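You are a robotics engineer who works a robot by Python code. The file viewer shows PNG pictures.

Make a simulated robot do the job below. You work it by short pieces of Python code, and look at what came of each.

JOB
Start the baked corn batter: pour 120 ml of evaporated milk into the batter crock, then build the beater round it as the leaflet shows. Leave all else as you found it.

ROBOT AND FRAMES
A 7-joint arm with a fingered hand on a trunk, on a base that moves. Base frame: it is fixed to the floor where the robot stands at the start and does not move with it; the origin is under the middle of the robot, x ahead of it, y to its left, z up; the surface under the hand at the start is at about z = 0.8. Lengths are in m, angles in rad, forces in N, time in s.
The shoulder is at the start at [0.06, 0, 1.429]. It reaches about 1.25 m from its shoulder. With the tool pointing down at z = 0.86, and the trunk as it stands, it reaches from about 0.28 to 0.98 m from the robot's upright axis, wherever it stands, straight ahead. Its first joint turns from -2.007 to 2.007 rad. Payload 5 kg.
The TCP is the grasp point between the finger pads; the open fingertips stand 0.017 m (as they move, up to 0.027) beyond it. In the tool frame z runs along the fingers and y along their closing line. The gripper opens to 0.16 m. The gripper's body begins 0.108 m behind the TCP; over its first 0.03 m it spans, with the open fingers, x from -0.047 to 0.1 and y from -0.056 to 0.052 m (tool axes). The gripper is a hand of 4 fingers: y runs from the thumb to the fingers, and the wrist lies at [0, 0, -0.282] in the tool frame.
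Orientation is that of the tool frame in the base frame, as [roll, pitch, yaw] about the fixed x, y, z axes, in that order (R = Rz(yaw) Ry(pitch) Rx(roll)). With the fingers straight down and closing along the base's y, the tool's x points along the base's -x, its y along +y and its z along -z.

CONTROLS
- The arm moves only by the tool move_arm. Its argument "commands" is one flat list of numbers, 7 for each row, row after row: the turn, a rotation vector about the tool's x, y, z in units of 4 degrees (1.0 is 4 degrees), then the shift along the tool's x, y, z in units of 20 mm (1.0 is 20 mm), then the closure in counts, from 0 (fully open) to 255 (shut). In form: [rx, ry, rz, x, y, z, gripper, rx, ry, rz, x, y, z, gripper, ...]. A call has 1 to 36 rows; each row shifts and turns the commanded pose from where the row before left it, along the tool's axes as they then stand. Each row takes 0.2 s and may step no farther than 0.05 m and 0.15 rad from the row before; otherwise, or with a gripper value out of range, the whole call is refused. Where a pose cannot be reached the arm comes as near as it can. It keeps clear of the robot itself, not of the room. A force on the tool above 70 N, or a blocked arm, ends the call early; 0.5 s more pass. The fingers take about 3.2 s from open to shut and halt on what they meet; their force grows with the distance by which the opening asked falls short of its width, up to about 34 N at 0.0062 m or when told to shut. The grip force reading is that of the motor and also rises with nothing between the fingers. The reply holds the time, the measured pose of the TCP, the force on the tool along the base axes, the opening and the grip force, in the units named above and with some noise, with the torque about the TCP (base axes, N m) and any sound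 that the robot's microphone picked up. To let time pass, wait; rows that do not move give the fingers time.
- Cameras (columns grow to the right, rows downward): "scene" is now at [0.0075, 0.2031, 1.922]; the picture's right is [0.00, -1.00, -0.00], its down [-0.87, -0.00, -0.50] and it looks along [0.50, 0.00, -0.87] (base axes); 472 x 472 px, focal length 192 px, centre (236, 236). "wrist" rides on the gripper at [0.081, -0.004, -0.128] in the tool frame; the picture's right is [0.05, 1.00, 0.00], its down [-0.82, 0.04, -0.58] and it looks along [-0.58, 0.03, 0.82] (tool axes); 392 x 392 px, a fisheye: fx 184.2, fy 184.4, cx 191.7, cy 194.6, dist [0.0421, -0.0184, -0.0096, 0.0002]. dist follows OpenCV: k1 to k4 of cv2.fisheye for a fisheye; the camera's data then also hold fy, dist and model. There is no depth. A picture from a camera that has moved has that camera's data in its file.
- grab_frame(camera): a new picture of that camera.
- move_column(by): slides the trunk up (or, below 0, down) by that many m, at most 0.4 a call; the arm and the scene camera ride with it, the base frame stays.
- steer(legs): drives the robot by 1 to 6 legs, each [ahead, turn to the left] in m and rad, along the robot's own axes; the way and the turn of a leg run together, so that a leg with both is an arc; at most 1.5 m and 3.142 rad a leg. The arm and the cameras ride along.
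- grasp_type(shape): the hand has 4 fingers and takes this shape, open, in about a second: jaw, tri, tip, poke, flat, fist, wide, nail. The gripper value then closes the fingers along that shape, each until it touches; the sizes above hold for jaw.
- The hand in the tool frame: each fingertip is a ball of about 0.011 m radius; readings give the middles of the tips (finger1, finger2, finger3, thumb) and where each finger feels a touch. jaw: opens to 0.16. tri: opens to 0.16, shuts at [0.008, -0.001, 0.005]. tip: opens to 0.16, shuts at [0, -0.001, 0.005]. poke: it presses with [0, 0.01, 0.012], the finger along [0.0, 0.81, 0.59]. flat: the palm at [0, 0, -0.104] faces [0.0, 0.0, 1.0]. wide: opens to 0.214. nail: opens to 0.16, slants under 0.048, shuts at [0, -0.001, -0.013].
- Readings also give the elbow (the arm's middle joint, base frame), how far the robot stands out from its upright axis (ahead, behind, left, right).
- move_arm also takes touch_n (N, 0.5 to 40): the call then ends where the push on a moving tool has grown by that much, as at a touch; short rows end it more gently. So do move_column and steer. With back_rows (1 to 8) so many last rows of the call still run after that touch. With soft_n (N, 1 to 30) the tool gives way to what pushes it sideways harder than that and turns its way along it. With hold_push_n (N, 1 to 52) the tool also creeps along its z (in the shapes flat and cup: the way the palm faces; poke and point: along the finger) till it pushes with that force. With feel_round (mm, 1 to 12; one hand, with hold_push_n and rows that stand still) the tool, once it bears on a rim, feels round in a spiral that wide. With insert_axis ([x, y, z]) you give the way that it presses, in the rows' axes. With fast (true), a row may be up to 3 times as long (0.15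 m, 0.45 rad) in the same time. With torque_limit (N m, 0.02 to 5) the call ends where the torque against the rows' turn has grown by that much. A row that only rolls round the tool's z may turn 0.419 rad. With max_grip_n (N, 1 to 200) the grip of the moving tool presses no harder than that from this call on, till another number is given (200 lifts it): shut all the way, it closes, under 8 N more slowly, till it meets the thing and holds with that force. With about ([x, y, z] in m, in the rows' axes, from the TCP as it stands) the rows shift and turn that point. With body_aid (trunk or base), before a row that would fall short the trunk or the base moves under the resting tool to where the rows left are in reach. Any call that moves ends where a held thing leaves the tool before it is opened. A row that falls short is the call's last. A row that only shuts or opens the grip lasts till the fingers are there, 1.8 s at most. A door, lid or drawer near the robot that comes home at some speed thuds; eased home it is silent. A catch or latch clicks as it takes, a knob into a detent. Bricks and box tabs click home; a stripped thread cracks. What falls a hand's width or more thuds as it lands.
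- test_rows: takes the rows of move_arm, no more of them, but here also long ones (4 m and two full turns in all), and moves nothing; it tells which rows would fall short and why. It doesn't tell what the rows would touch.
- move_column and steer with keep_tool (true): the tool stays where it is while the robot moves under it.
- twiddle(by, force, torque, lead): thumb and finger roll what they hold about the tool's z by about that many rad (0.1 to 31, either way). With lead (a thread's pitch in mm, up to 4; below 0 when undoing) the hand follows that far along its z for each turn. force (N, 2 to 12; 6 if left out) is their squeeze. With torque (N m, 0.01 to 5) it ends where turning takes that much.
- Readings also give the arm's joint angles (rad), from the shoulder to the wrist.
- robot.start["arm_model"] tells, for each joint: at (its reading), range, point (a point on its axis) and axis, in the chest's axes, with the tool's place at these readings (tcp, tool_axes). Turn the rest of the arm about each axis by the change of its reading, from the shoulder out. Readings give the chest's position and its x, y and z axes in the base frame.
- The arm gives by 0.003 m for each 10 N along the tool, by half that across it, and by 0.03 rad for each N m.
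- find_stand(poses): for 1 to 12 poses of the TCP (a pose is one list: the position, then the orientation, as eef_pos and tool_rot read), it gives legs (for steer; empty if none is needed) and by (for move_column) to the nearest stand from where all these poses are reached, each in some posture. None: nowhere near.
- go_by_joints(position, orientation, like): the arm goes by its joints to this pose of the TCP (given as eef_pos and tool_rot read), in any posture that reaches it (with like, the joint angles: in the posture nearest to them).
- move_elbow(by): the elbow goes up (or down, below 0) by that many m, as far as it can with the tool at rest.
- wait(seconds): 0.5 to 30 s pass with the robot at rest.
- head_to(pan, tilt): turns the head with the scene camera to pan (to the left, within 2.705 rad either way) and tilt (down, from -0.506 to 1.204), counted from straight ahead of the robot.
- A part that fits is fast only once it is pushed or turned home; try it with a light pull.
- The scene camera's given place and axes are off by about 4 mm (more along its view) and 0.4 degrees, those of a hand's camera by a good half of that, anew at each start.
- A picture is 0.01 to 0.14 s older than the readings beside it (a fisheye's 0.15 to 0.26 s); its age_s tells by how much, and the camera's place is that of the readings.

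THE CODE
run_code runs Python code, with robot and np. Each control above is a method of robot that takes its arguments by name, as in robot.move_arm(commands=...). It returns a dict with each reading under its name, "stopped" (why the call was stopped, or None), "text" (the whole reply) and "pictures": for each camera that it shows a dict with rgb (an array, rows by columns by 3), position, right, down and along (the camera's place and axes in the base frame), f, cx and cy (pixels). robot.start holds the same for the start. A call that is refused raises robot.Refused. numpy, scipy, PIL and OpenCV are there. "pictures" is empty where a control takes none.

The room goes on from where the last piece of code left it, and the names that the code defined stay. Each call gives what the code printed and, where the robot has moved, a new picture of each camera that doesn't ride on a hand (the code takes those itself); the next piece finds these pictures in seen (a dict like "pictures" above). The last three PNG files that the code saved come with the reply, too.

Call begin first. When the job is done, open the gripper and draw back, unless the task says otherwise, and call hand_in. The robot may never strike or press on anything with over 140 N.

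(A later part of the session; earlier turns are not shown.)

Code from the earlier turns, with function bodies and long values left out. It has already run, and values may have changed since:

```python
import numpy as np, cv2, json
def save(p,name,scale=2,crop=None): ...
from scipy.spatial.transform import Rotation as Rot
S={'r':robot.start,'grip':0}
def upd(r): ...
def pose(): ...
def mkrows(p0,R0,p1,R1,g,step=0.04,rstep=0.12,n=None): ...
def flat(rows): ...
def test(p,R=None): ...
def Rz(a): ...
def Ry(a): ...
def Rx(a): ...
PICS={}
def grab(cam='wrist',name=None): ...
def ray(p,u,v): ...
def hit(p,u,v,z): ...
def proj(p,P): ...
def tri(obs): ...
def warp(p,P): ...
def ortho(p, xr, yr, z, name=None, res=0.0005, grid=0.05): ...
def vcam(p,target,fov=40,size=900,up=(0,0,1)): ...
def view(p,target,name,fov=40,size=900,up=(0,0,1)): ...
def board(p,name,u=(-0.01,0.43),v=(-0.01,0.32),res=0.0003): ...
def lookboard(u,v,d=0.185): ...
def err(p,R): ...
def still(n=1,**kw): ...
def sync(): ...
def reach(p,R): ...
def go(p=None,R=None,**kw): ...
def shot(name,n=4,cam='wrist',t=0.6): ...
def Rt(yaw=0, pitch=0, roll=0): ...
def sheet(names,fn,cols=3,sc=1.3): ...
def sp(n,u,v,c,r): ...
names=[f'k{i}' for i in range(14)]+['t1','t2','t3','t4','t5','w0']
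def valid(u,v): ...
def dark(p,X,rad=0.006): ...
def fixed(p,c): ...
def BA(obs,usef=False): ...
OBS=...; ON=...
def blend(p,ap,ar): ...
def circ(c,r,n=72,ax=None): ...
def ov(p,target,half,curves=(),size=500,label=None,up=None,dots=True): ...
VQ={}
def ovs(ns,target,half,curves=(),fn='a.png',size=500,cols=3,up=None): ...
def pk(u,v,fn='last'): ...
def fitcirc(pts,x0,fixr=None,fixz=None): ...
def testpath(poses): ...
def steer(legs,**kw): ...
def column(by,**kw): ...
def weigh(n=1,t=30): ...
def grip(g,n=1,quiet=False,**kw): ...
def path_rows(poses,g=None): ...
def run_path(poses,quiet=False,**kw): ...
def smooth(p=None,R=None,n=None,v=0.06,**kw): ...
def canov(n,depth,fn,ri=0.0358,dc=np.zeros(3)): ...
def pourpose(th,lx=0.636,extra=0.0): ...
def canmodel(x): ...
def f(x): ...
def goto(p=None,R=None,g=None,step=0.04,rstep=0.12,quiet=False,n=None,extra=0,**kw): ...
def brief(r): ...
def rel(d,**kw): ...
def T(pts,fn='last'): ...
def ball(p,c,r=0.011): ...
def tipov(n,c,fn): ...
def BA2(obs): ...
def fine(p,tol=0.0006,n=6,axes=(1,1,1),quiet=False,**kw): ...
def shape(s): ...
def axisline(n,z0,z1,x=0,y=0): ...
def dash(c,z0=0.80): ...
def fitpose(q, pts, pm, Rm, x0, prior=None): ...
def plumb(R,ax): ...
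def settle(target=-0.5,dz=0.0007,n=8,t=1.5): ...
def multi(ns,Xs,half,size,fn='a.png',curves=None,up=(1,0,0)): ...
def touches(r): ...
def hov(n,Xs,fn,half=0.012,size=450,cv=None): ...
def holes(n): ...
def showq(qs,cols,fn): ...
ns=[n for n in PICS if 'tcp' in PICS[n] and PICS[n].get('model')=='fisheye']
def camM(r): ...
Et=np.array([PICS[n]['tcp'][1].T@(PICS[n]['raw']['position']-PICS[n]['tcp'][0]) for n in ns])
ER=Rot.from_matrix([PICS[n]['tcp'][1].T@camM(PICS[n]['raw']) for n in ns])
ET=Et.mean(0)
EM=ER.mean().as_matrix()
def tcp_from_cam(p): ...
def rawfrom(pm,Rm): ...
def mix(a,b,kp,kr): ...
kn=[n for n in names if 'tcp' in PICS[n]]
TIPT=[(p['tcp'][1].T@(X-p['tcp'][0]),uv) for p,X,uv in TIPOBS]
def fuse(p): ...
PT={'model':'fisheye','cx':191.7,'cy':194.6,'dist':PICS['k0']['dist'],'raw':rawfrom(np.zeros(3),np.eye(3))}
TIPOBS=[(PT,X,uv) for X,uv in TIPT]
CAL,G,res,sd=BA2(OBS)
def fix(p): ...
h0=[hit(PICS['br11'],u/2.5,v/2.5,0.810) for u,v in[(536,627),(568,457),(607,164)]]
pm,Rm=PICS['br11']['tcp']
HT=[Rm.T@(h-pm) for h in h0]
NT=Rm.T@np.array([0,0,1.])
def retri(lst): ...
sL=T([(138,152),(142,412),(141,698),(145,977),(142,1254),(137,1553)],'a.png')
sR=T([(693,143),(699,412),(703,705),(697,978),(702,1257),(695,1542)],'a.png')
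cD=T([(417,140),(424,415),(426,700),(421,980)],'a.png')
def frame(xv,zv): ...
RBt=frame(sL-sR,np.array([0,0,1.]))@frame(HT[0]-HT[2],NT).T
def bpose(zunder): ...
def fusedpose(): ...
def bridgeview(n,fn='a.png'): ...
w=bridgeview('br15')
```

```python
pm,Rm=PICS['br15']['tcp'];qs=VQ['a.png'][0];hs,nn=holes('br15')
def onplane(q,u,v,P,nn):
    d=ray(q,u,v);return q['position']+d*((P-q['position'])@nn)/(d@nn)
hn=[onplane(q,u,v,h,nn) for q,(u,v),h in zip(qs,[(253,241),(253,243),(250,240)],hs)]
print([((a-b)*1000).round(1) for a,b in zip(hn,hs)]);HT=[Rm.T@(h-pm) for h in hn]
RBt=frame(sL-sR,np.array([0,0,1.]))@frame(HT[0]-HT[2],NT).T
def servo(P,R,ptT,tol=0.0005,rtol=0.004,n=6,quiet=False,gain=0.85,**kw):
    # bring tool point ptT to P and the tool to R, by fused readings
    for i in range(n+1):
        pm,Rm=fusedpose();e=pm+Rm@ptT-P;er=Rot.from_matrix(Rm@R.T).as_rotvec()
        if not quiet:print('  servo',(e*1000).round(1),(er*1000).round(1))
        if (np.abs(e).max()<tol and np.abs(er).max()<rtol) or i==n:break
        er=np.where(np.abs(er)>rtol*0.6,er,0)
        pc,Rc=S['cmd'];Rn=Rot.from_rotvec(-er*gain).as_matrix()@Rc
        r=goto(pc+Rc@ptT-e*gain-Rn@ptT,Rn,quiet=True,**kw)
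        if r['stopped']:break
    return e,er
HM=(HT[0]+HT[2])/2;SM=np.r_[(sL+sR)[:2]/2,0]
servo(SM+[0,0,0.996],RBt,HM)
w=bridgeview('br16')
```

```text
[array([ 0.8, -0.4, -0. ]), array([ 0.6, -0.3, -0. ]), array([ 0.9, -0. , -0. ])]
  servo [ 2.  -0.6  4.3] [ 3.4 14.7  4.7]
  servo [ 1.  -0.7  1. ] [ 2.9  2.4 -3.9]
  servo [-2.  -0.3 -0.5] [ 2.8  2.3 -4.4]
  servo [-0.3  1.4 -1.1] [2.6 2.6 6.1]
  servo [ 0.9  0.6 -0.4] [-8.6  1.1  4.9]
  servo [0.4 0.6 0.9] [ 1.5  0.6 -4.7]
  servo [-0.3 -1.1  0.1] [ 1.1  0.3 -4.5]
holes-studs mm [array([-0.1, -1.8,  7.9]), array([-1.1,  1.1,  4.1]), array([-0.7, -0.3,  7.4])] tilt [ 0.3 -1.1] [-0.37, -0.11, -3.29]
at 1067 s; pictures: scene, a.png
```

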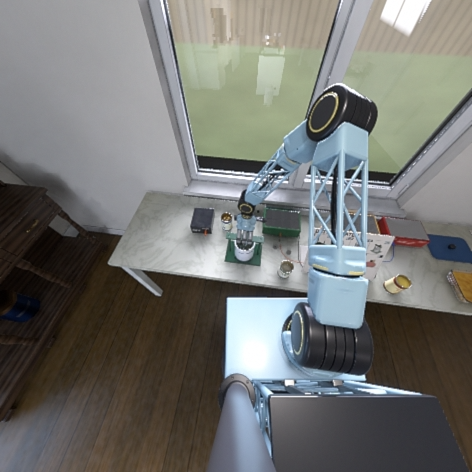

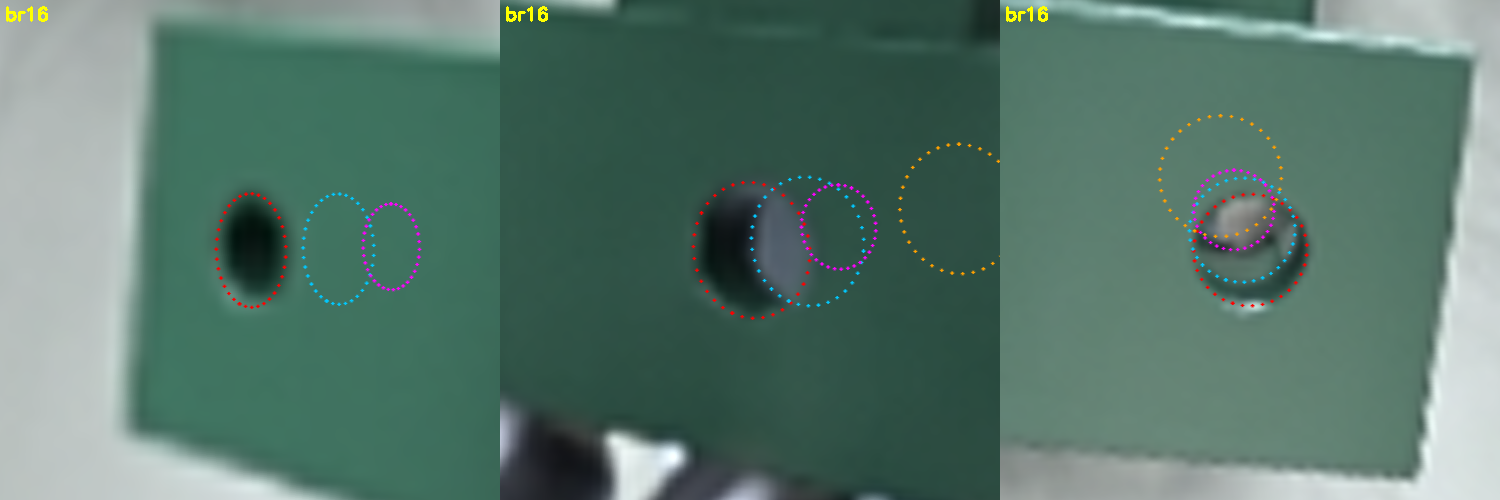

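```python
def bstate(t=1.0):
    r=upd(robot.wait(seconds=t));p=grab();p['raw']={k:p[k] for k in('position','right','down','along')}
    pm,Rm=mix(tcp_from_cam(p),pose(),0.72,0.55);hs=[pm+Rm@h for h in HT]
    print([((h-s)*1000-[0,0,10]).round(1).tolist() for h,s in zip(hs[::2],(sL,sR))],r['mean force'],r['moment'],r['gripper_width'])
    return r,(hs[0]+hs[2])/2-(sL+sR)/2-[0,0,0.010]
rel([0.0009,0.0007,-0.002],quiet=True);r,e=bstate()
for i in range(12):
    d=np.r_[-(e[:2]-[0.0003,-0.0003])*0.5,-0.001]
    rel(d,quiet=True);r,e=bstate()
    if r['mean force'][2]>-1.9 or e[2]<-0.004:break
w=bridgeview('br17')
```

```text
[[1.2, -1.0, 4.7], [0.6, 0.4, 4.2]] [-0.23, -0.19, -3.0] [0.01, -0.04, 0.0] 0.0939
[[1.0, -0.0, 4.5], [0.2, 1.4, 4.0]] [0.26, -0.14, -3.16] [-0.01, -0.05, 0.0] 0.0938
[[-0.1, -0.5, 2.3], [-0.4, 1.0, 1.7]] [0.0, 0.52, -3.13] [-0.04, -0.07, 0.0] 0.0938
[[-0.2, -0.5, 2.3], [-0.5, 1.0, 1.7]] [-0.24, -0.09, -3.14] [0.03, -0.1, -0.02] 0.0938
[[0.1, -2.3, 2.1], [-0.5, -0.9, 1.3]] [0.1, -0.23, -3.27] [-0.03, -0.03, -0.01] 0.0938
[[-0.2, -2.2, 1.4], [-0.7, -0.7, 0.6]] [-0.02, -0.13, -2.67] [-0.01, -0.04, 0.02] 0.0938
[[-0.5, -0.9, 1.2], [-0.9, 0.5, 0.7]] [-0.36, -2.0, -1.26] [-0.02, 0.02, 0.02] 0.0938
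holes-studs mm [array([-0.5, -0.9,  1.2]), array([-1.4,  1.9, -2.6]), array([-0.8,  0.5,  0.7])] tilt [ 1.4 -1. ] [-0.47, -2.59, -1.37]
at 1078 s; pictures: scene, a.png
```

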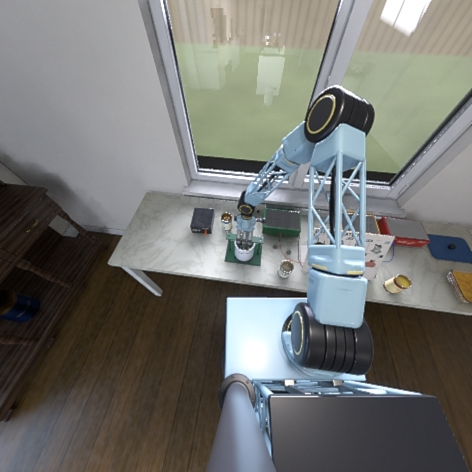

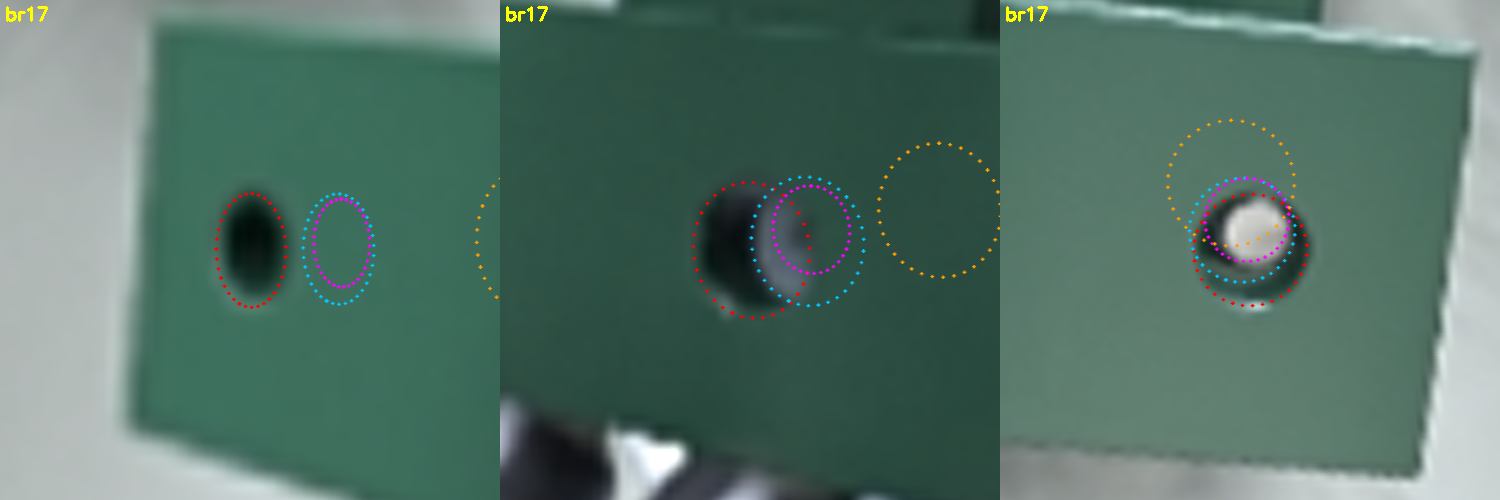

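```python
F0=np.array([0,0,-2.95])
rel([0,-0.0012,0],quiet=True);r,e=bstate()
for i in range(10):
    F=np.array(r['mean force'])-F0
    lat=np.where(np.abs(F[:2])>0.6,np.clip(F[:2]*0.0003,-0.0007,0.0007),0)
    dz=-0.001 if F[2]<1.5 else 0
    rel(np.r_[lat,dz],quiet=True);r,e=bstate()
    if r['mean force'][2]>0.5 or e[2]<-0.005:break
w=bridgeview('br18')
```

```text
[[0.3, -1.2, 0.1], [-0.2, 0.2, -0.6]] [-0.27, -0.67, -2.13] [-0.03, -0.01, 0.04] 0.0938
[[0.4, -2.7, -0.9], [0.0, -1.3, -1.5]] [0.02, -0.85, -2.23] [-0.02, -0.05, 0.08] 0.0938
[[1.5, -2.1, -2.4], [1.3, -0.7, -2.9]] [-0.29, -0.64, -3.1] [0.02, -0.01, 0.01] 0.0938
[[1.2, -2.7, -3.5], [1.0, -1.3, -3.9]] [-0.57, -0.62, -3.01] [-0.01, -0.08, 0.06] 0.0938
[[0.1, -1.8, -4.0], [-0.0, -0.4, -4.5]] [-1.04, -0.43, -3.0] [-0.03, -0.05, 0.07] 0.0938
[[-1.6, -2.1, -5.5], [-2.1, -0.6, -6.0]] [-6.62, 0.09, -2.19] [-0.01, 0.04, 0.02] 0.0888
holes-studs mm [array([-1.4, -2. , -5.5]), array([-2.4,  0.8, -9.2]), array([-2. , -0.6, -5.9])] tilt [ 3.3 -0.9] [-6.24, 0.05, -1.56]
at 1088 s; pictures: scene, a.png
```

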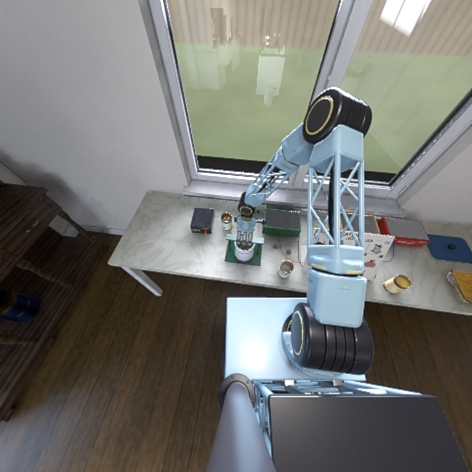

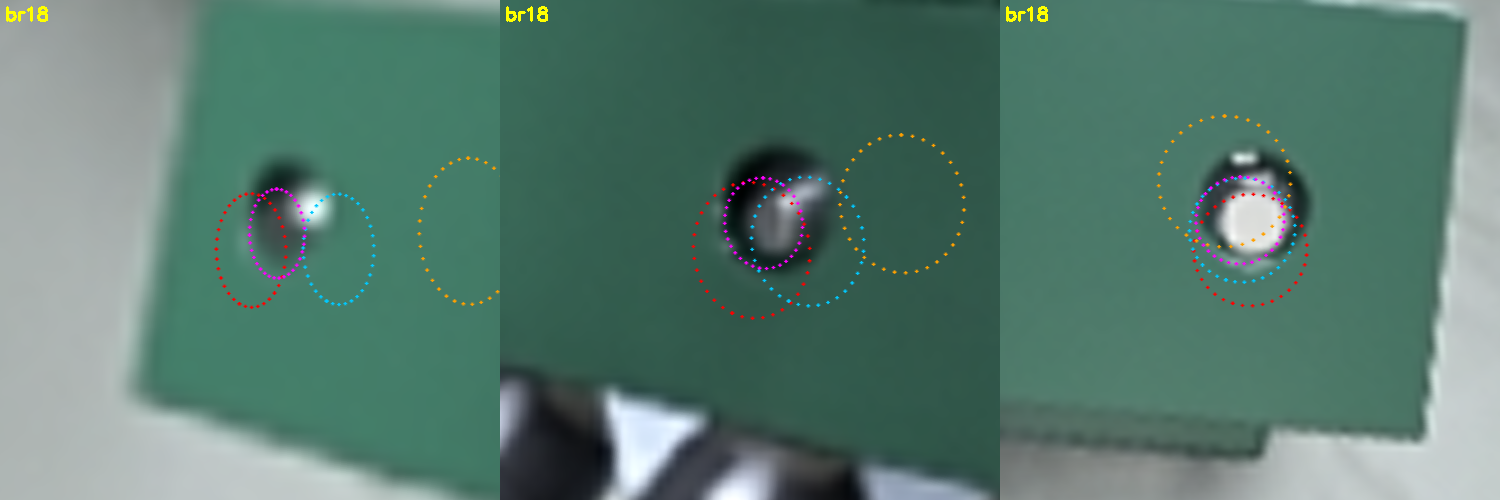

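```python
brief(S['r']);print(S['r']['fingertips'])
sheet(['br17','br18'],'a.png',2,2)
```

```text
time:1087.9 | eef_pos:[0.4266, 0.1669, 0.9849] | tool_rot:[-3.08, 0.0, -1.695] | wrist_force:[-7.1, 0.0, -1.9] | mean force:[-6.24, 0.05, -1.56] | moment:[-0.03, 0.03, 0.0] | gripper_width:0.0878 | gripper_force:2.7
    ['touch: [[0.03, 0.0466, 0.0086], [0.0005, 0.0459, 0.0083], [-0.0304, 0.0466, 0.0091], [-0.0007, -0.0447, 0.0004]]']
[[0.0309, 0.0543, 0.0075], [0.0001, 0.0554, 0.0076], [-0.0304, 0.0553, 0.0069], [0.0001, -0.0548, 0.0044]]
at 1088 s; pictures: a.png
```

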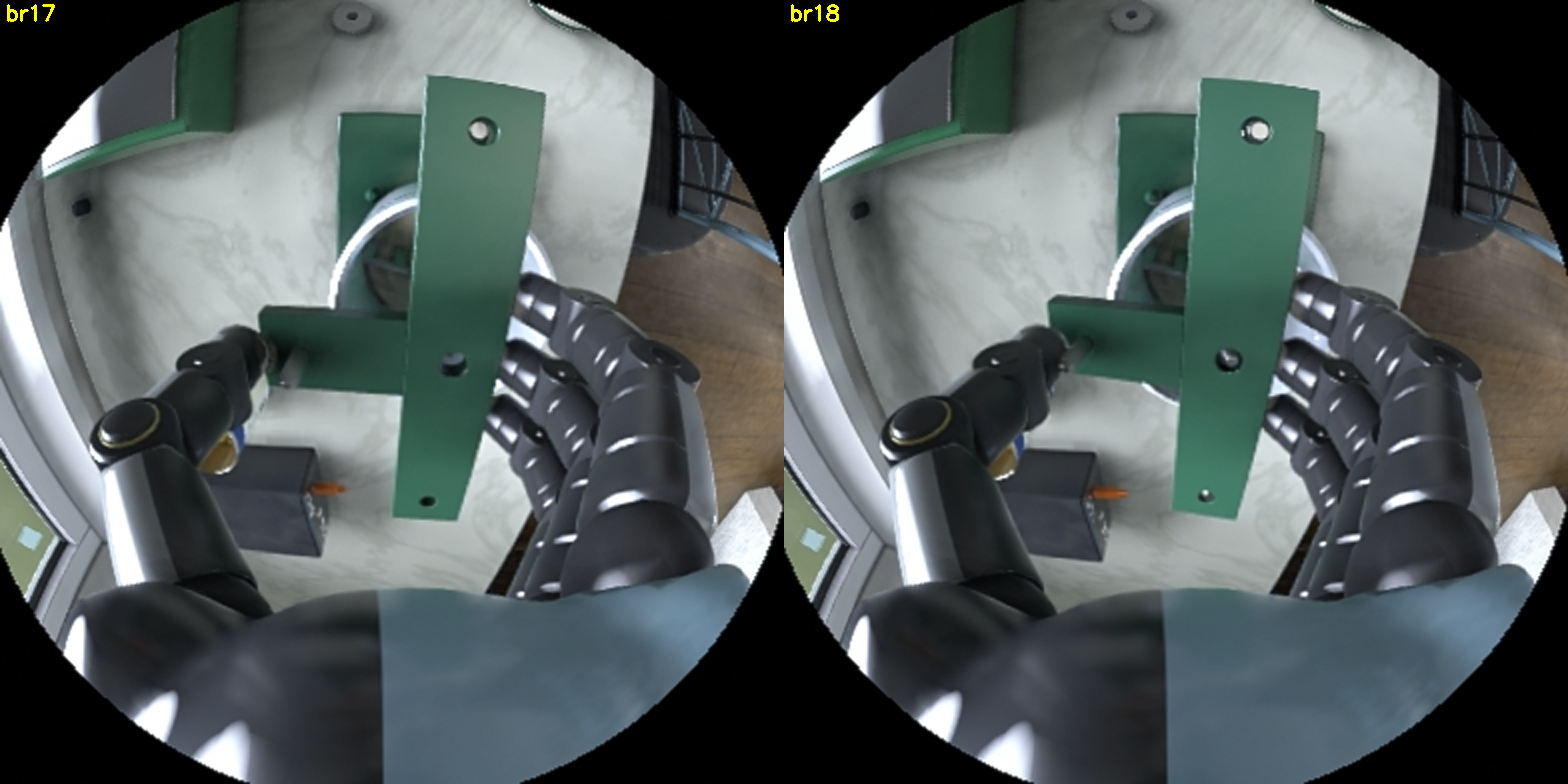

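```python
for i in range(5):
    rel([0.0003,0,-0.002],quiet=True,touch_n=6);r,e=bstate(0.8);print('   ',r['gripper_force'],touches(r))
    if r['mean force'][2]>5:break
w=shot('br19');save(w,'a.png',2.5)
```

```text
[[-1.2, -1.9, -7.7], [-1.9, -0.4, -8.0]] [-6.57, -0.19, -0.15] [-0.02, 0.07, 0.02] 0.0854
    4.6 ['touch: [[0.0298, 0.0451, 0.0082], [-0.0001, 0.0469, 0.0075], [-0.0306, 0.0465, 0.0081], [0.0001, -0.045, -0.0004]]']
[[-2.1, -1.7, -8.5], [-2.8, -0.3, -8.9]] [-6.68, 0.85, -0.6] [-0.06, 0.04, -0.03] 0.0878
    1.5 ['touch: [[0.0305, 0.0456, 0.008], [0.0, 0.0453, 0.0079], [-0.0303, 0.0462, 0.0084], [-0.0009, -0.0447, -0.0008]]']
[[-1.8, -2.7, -10.7], [-2.6, -1.3, -11.0]] [-8.09, 1.72, -0.97] [-0.04, 0.06, -0.05] 0.087
    2.7 ['touch: [[0.0297, 0.0462, 0.0079], [0.0, 0.0453, 0.008], [-0.0297, 0.0466, 0.008], [-0.0018, -0.0442, -0.0012]]']
[[-0.8, -2.0, -12.5], [-1.6, -0.5, -12.8]] [-8.08, 0.48, -0.44] [0.0, 0.06, -0.01] 0.088
    4.7 ['touch: [[0.03, 0.0461, 0.008], [-0.0001, 0.0463, 0.0079], [-0.0302, 0.0469, 0.008], -]']
[[0.4, -2.1, -14.3], [-0.4, -0.6, -14.8]] [-8.01, 0.36, -0.14] [-0.01, 0.06, 0.04] 0.0905
    0.0 ['touch: [[0.0301, 0.0479, 0.0082], [0.0002, 0.0477, 0.0073], [-0.0298, 0.0482, 0.0071], -]']
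at 1096 s; pictures: scene, a.png
```

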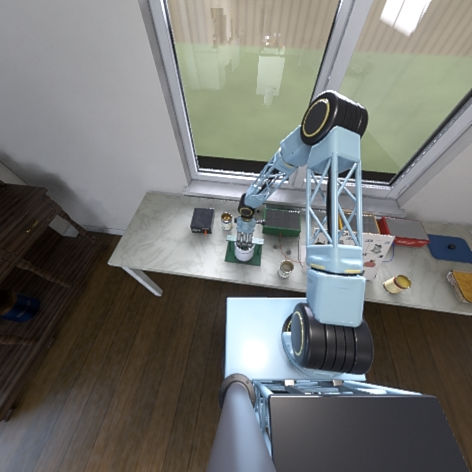

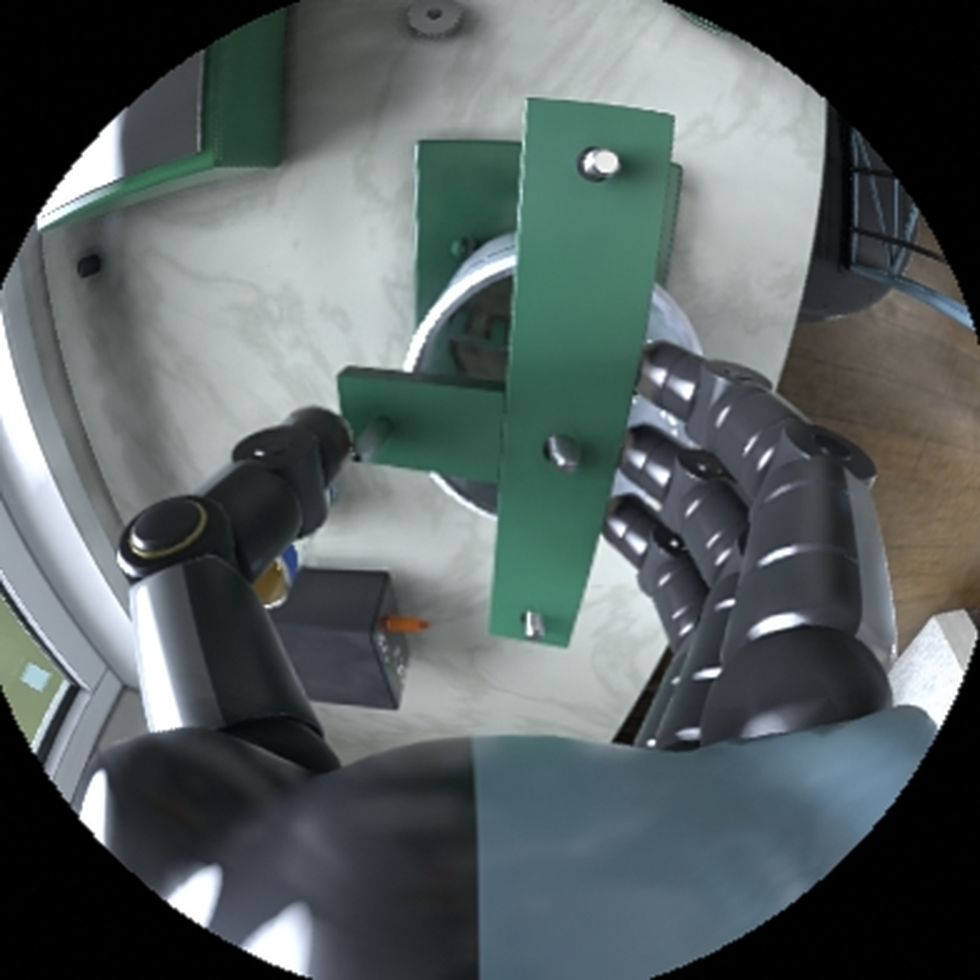

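```python
rel([-0.001,0,-0.002],quiet=True);bstate(0.6)
for g in(110,104,90): grip(g,2,quiet=True);bstate(0.6)
grip(70,1,quiet=True)
w=shot('br20');save(w,'a.png',2.5)
hs=[np.r_[s[:2],0.965] for s in(sL,(sL+sR)/2,sR)]
ortho(w,(0.36,0.50),(0.04,0.30),0.965,'b.png',0.0002,0.02);
```

```text
time:1096.8 | eef_pos:[0.4249, 0.1681, 0.9728] | tool_rot:[-3.085, -0.001, -1.695] | wrist_force:[-7.0, 1.1, -2.0] | moment:[-0.01, 0.03, 0.02] | gripper_width:0.0873 | gripper_force:0.1
    ['touch: [[0.0297, 0.044, 0.0075], [-0.0001, 0.0451, 0.0078], [-0.0302, 0.045, 0.0075], [0.0002, -0.0474, 0.0004]]', 'stopped in row 1: the held thing left the tool; the commanded pose is now the measured one']
[[-3.0, -1.4, -17.2], [-3.6, 0.0, -17.5]] [-6.81, 1.29, -2.12] [0.01, 0.05, 0.04] 0.0874
[[-3.3, -1.4, -18.0], [-3.7, -0.0, -18.3]] [1.39, 0.02, 0.14] [0.0, 0.02, -0.02] 0.0891
[[-3.4, -1.4, -17.9], [-3.8, -0.0, -18.2]] [0.2, -0.12, 0.03] [0.02, 0.06, -0.02] 0.0936
[[-3.4, -1.4, -18.0], [-3.8, -0.0, -18.2]] [-0.07, -0.21, -0.32] [0.01, 0.01, 0.01] 0.0997
at 1105 s; pictures: scene, a.png, b.png
```

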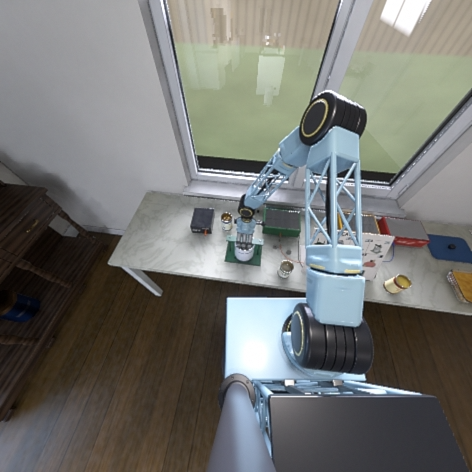

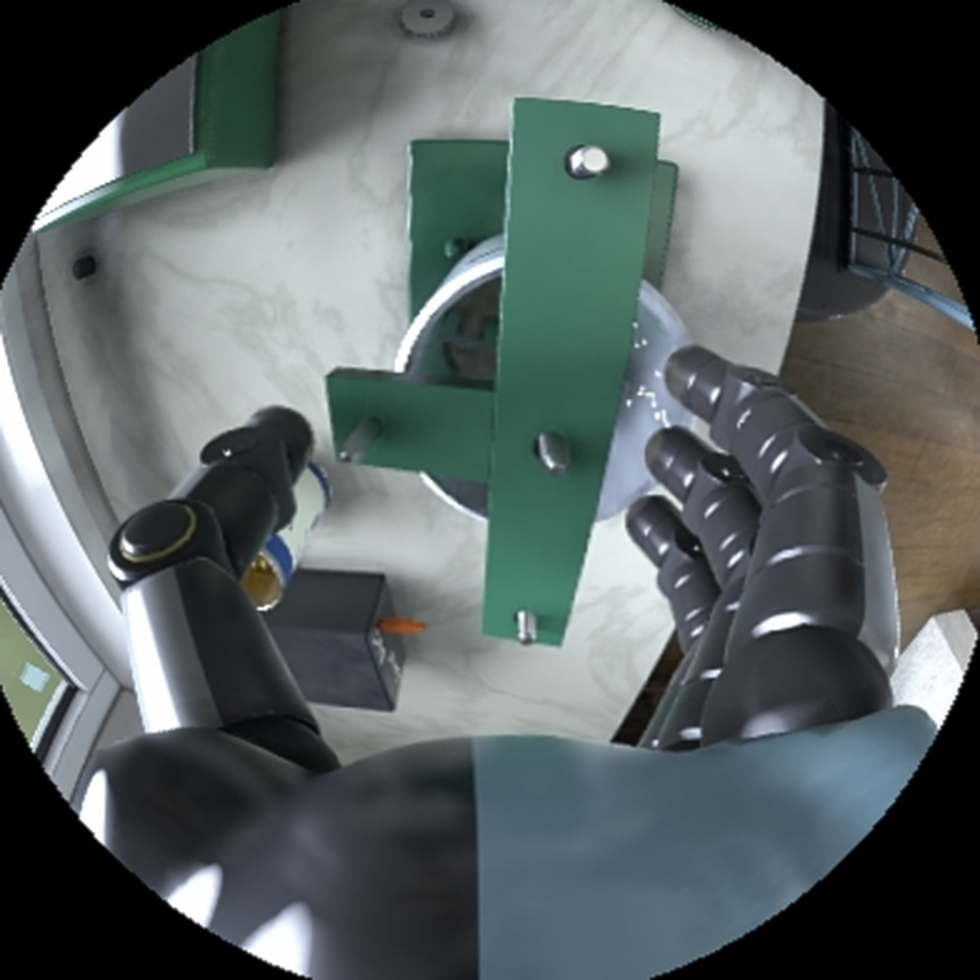

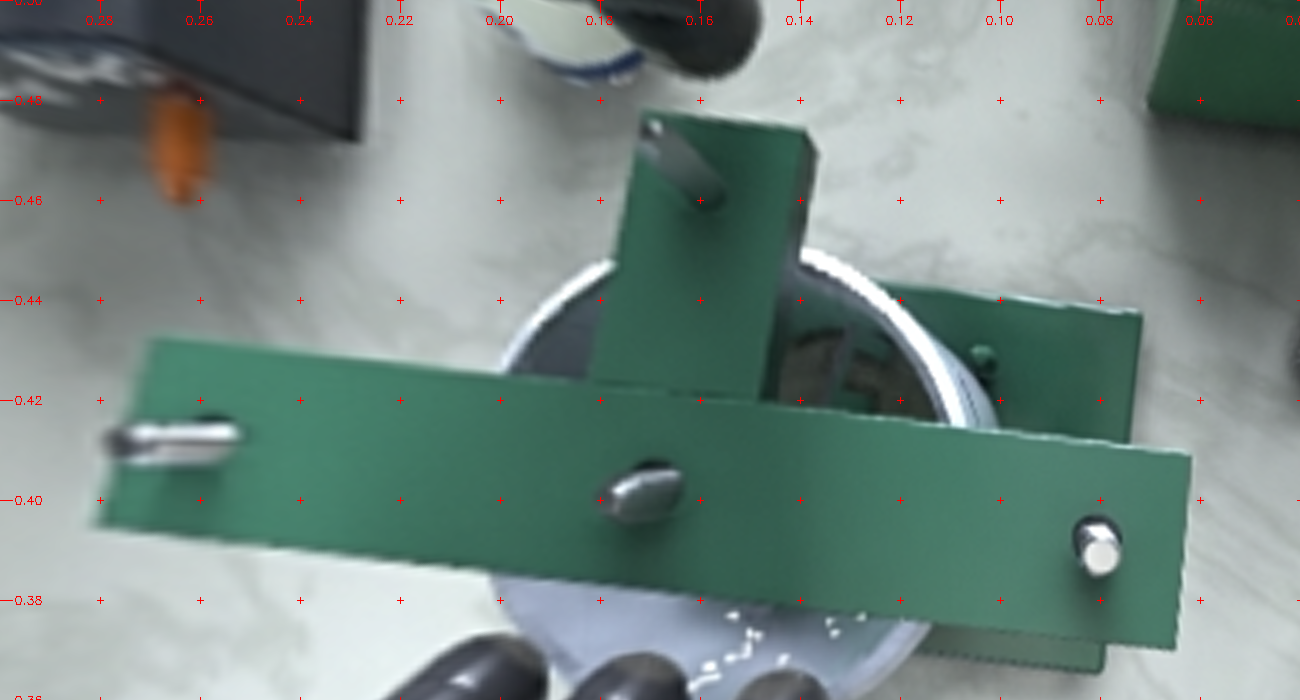

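```python
go(S['cmd'][0]+[0,0,0.08],step=0.01,quiet=True)
go([0.42,0.17,1.07],Rt(40),quiet=True)
go([0.38,0.17,1.07],Rt(0,20),quiet=True)
go([0.34,0.17,1.02],Rt(0,40),quiet=True);shot('v0')
go([0.40,0.17,1.07],Rt(0,0),quiet=True);shot('v1')
go([0.43,0.12,1.07],Rt(-60,0),quiet=True)
go([0.43,0.05,1.05],Rt(-96.5,0),quiet=True);shot('v2')
ovs(['v0'],[0.41,0.17,0.93],0.13,[],'a.png',1100)
multi(['v0','v1'],[sL-[0,0,0.012],cD-[0,0,0.012],sR-[0,0,0.012]],0.025,450,'b.png',up=(0,0,1),curves=lambda X:[circ([X[0],X[1],0.955],0.007,36),circ([X[0],X[1],0.965],0.005,36),circ([X[0],X[1],0.9785],0.004,36)])
```

```text
at 1121 s; pictures: scene, a.png, b.png
```

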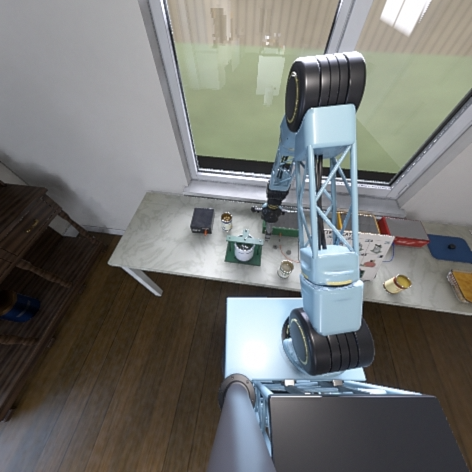

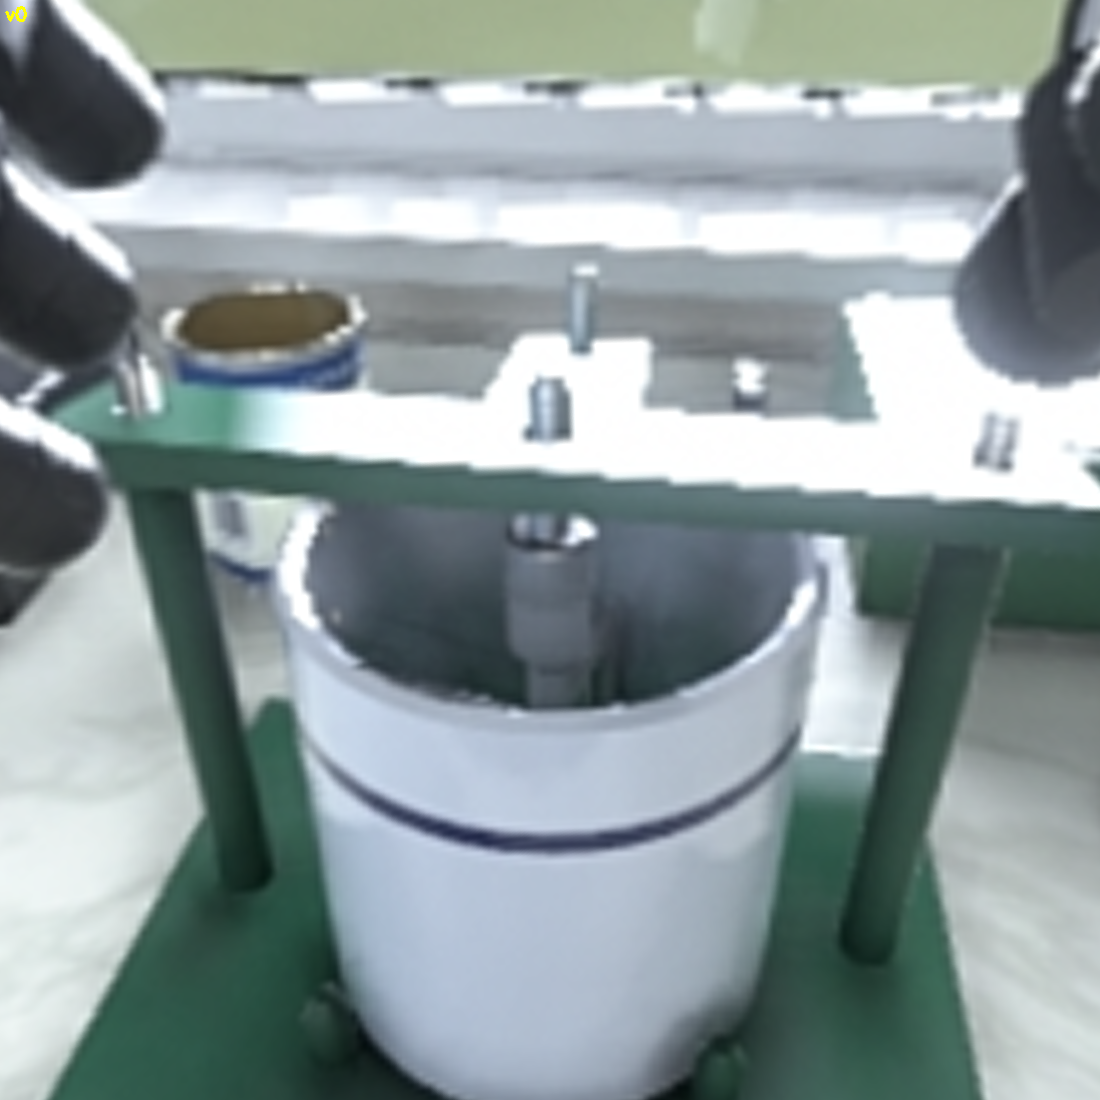

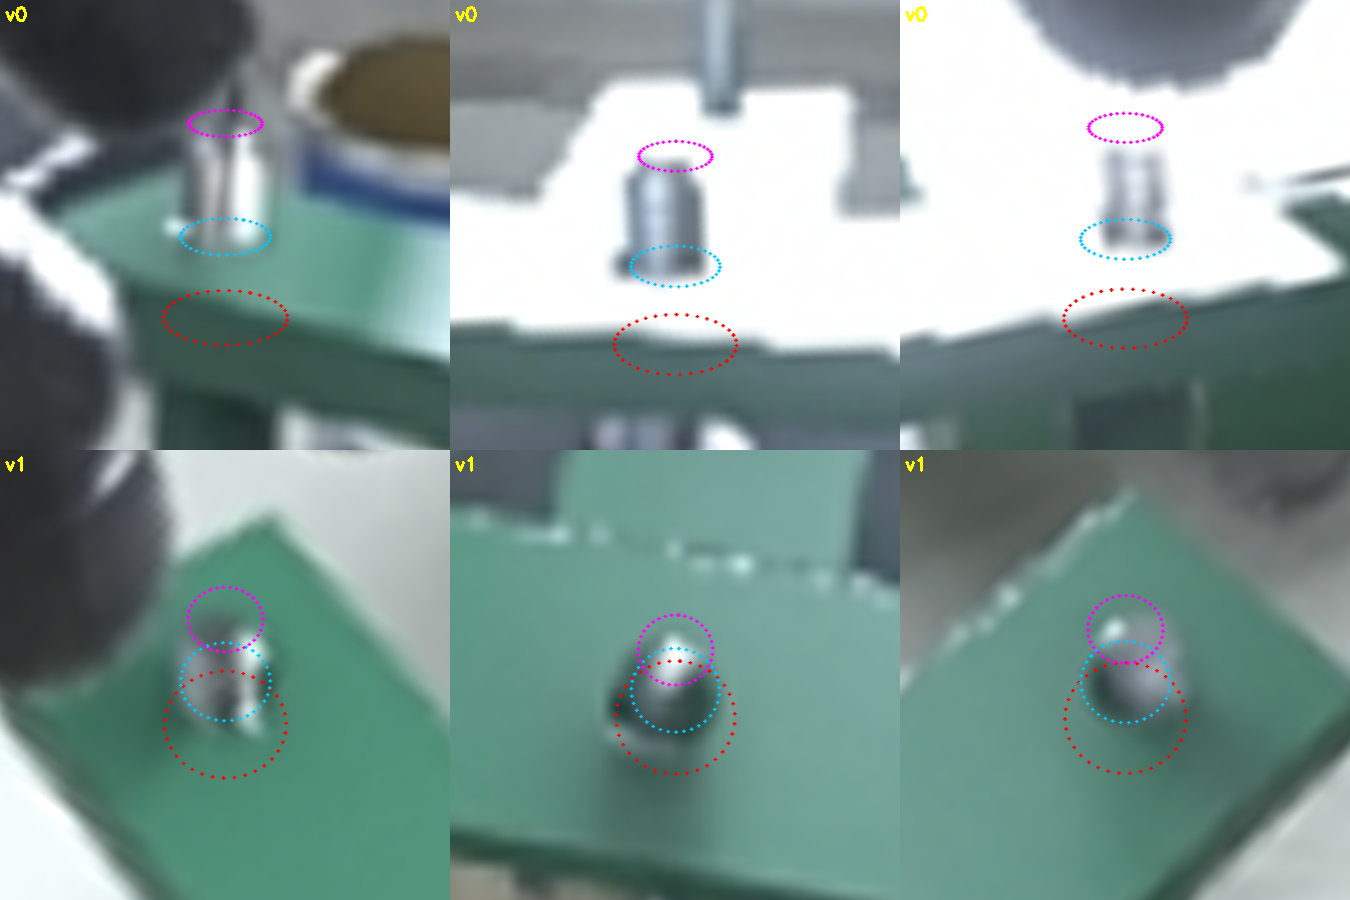

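```python
go([0.448,-0.02,1.08],Rt(-150),quiet=True)
shape('tip')
for g in(200,245,255):
    r=grip(g,4,quiet=True,max_grip_n=8);print(g,r['gripper_width'],r['gripper_force'],r['fingertips'])
grip(180,3)
RN2=Rt(-190)
go([0.448,-0.030,1.06],RN2,quiet=True)
go([0.448,-0.034,0.95],RN2,quiet=True,step=0.01,touch_n=4);w=shot('n0')
save(w,'a.png',2.5)
N2=np.array([0.448,-0.0368,0.812]);N1=np.array([0.4101,-0.1224,0.812])
def nutc(X,r=0.014): return [circ(X,r,48),circ(X-[0,0,0.012],r,48),circ(X,0.0035,24)]
multi(['n0','g1','p8'],[N2,N1],0.025,400,'b.png',curves=nutc)
```

```text
200 0.0353 0.0 [[0.0296, 0.1227, -0.0149], [0.0005, 0.0278, 0.0062], [-0.0303, 0.1227, -0.0124], [0.0006, -0.0293, 0.0042]]
245 0.0064 0.2 [[0.0296, 0.1227, -0.0149], [0.0008, 0.0137, 0.0056], [-0.0305, 0.1231, -0.0143], [0.0006, -0.0161, 0.004]]
255 0.0001 8.0 [[0.0297, 0.1072, -0.002], [0.0001, 0.0081, 0.0058], [-0.0299, 0.1033, 0.0012], [-0.0005, -0.0105, 0.0046]]
time:1132.4 | eef_pos:[0.4499, -0.021, 1.0838] | tool_rot:[3.141, -0.003, 0.522] | wrist_force:[-1.2, 0.3, 0.3] | mean force:[-0.13, -0.2, -0.06] | moment:[-0.01, 0.01, 0.01] | gripper_width:0.0474 | gripper_force:0.0
   tips [[0.0297, 0.1242, -0.0146], [-0.0003, 0.0342, 0.0058], [-0.03, 0.1243, -0.0139], [0.0002, -0.0357, 0.0039]]
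at 1140 s; pictures: scene, a.png, b.png
```

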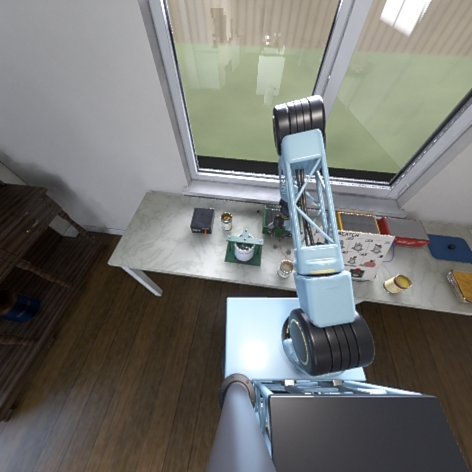

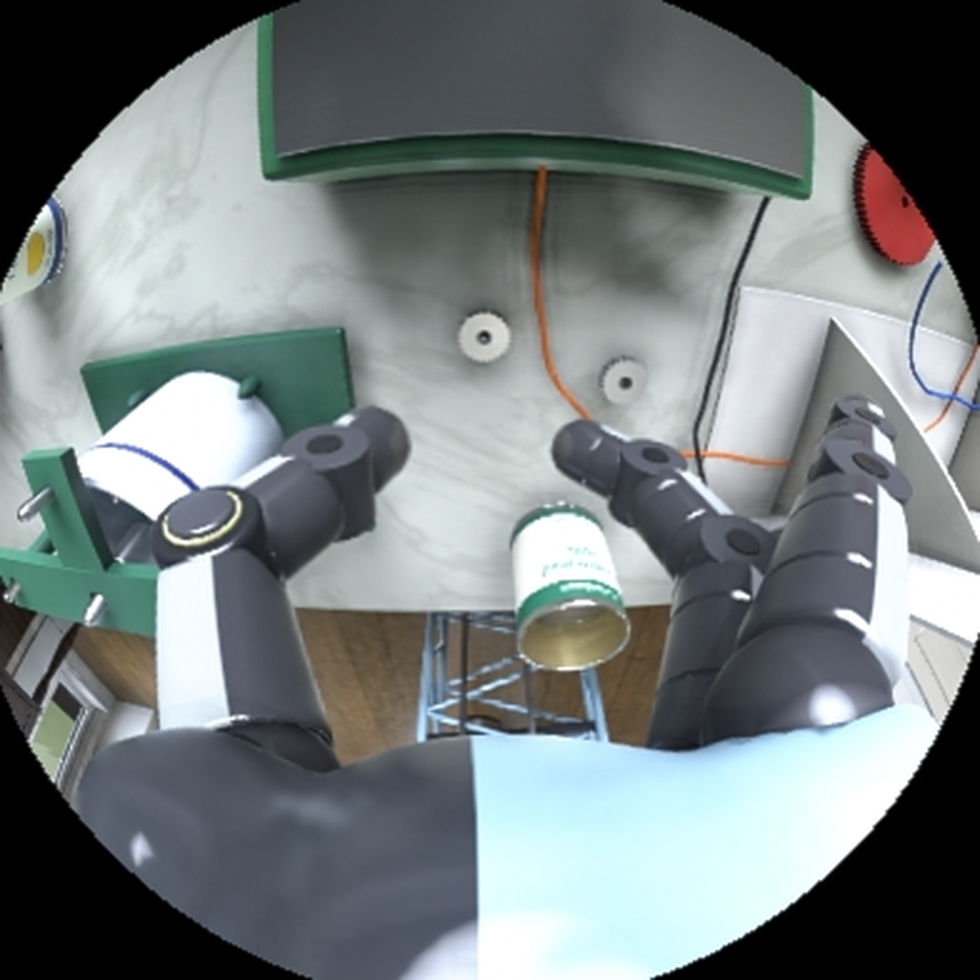

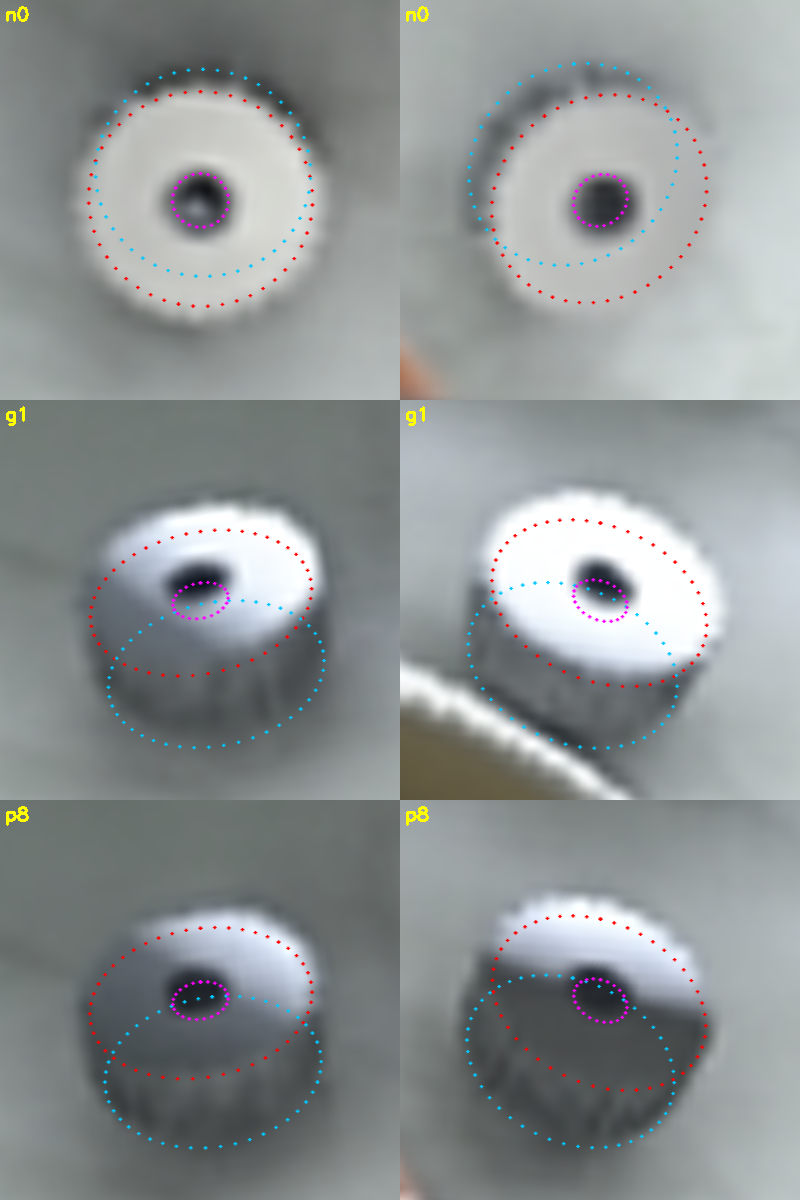

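```python
RN2=Rt(-204)
N2=np.array([0.4478,-0.0370,0.814]);N1=np.array([0.4099,-0.1228,0.814])
go([N2[0],N2[1],0.88],RN2,quiet=True,step=0.01,touch_n=4);w=shot('n1')
go([N2[0],N2[1],0.842],RN2,quiet=True,step=0.005,touch_n=4);w=shot('n2')
def nutc(X,r=0.015): return [circ(X,r,48),circ(X-[0,0,0.014],r,48),circ(X,0.004,24)]
save(w,'a.png',2.5);print(w['tcp'][0])
multi(['n1','n2'],[N2],0.025,500,'b.png',curves=nutc)
```

```text
[ 0.45123194 -0.03904253  0.84546571]
at 1146 s; pictures: scene, a.png, b.png
```

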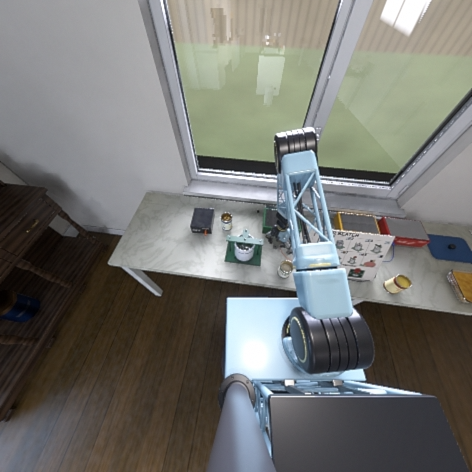

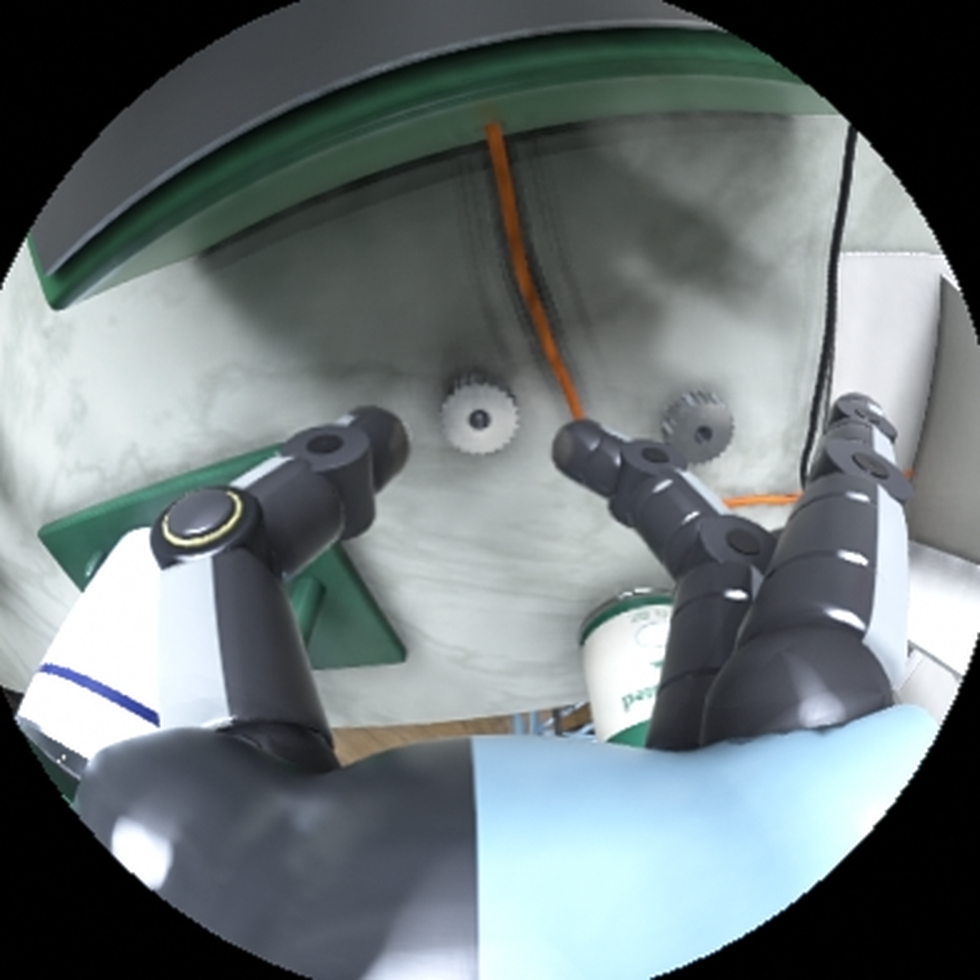

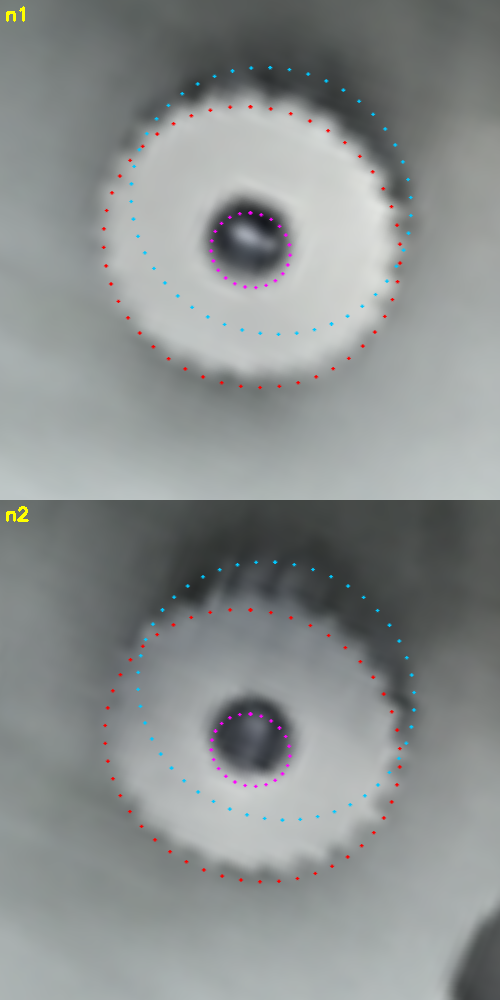

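```python
N2=np.array([0.4490,-0.0370,0.814])
PIN=np.array([0,-0.0005,0.005])
def anchor(P,R,ptT): S['cmd']=(np.array(P)-R@ptT,R)
def reanchor():
    S['cmd']=fusedpose()
servo(N2+[0,0,0.012],RN2,PIN,tol=0.0008,rtol=0.008,n=4,touch_n=4);anchor(N2+[0,0,0.012],RN2,PIN)
r=rel([0,0,-0.018],step=0.0015,touch_n=2.5)
w=shot('n3');print(w['tcp'][0])
grip(200,2,quiet=True,max_grip_n=4);grip(255,5,max_grip_n=4)
w=shot('n4');sheet(['n3','n4'],'a.png',2,2)
```

```text
servo [ 2.4 -1.6 14.5] [3.2 0.2 1.1]
  servo [0.3 1.1 2.7] [ 2.4 -0.3  2. ]
  servo [-0.4 -0.3  1.3] [2.4 0.3 1.3]
  servo [ 0.2 -0.4 -1.6] [ 3.2 -0.4  2.4]
  servo [-1.   0.3 -0.4] [ 2.1 -0.1  1.1]
time:1154.2 | eef_pos:[0.4471, -0.0377, 0.8185] | tool_rot:[-3.138, 0.0, -0.417] | wrist_force:[0.1, 0.1, 0.8] | moment:[-0.01, 0.0, 0.02] | gripper_width:0.048 | gripper_force:0.0
    ['touch: [-, [0.0018, 0.0333, 0.0182], -, -]', "stopped in row 10: the force on the tool changed by as much as was asked; the commanded pose now lies on the row's line, as far along as the tool got"]
[ 0.44756458 -0.03729293  0.81849955]
time:1157.2 | eef_pos:[0.4473, -0.0374, 0.819] | tool_rot:[-3.137, 0.0, -0.417] | wrist_force:[1.0, 1.2, 2.1] | mean force:[0.4, 0.49, 1.34] | moment:[0.04, -0.07, -0.01] | gripper_width:0.0256 | gripper_force:3.7
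    ['touch: [-, [0.0007, 0.0147, 0.0063], -, [-0.0008, -0.0194, 0.0092]]']
   tips [[0.0299, 0.1082, -0.0037], [-0.001, 0.023, 0.0062], [-0.0304, 0.113, -0.0054], [0.0006, -0.0259, 0.0038]]
at 1158 s; pictures: scene, a.png
```

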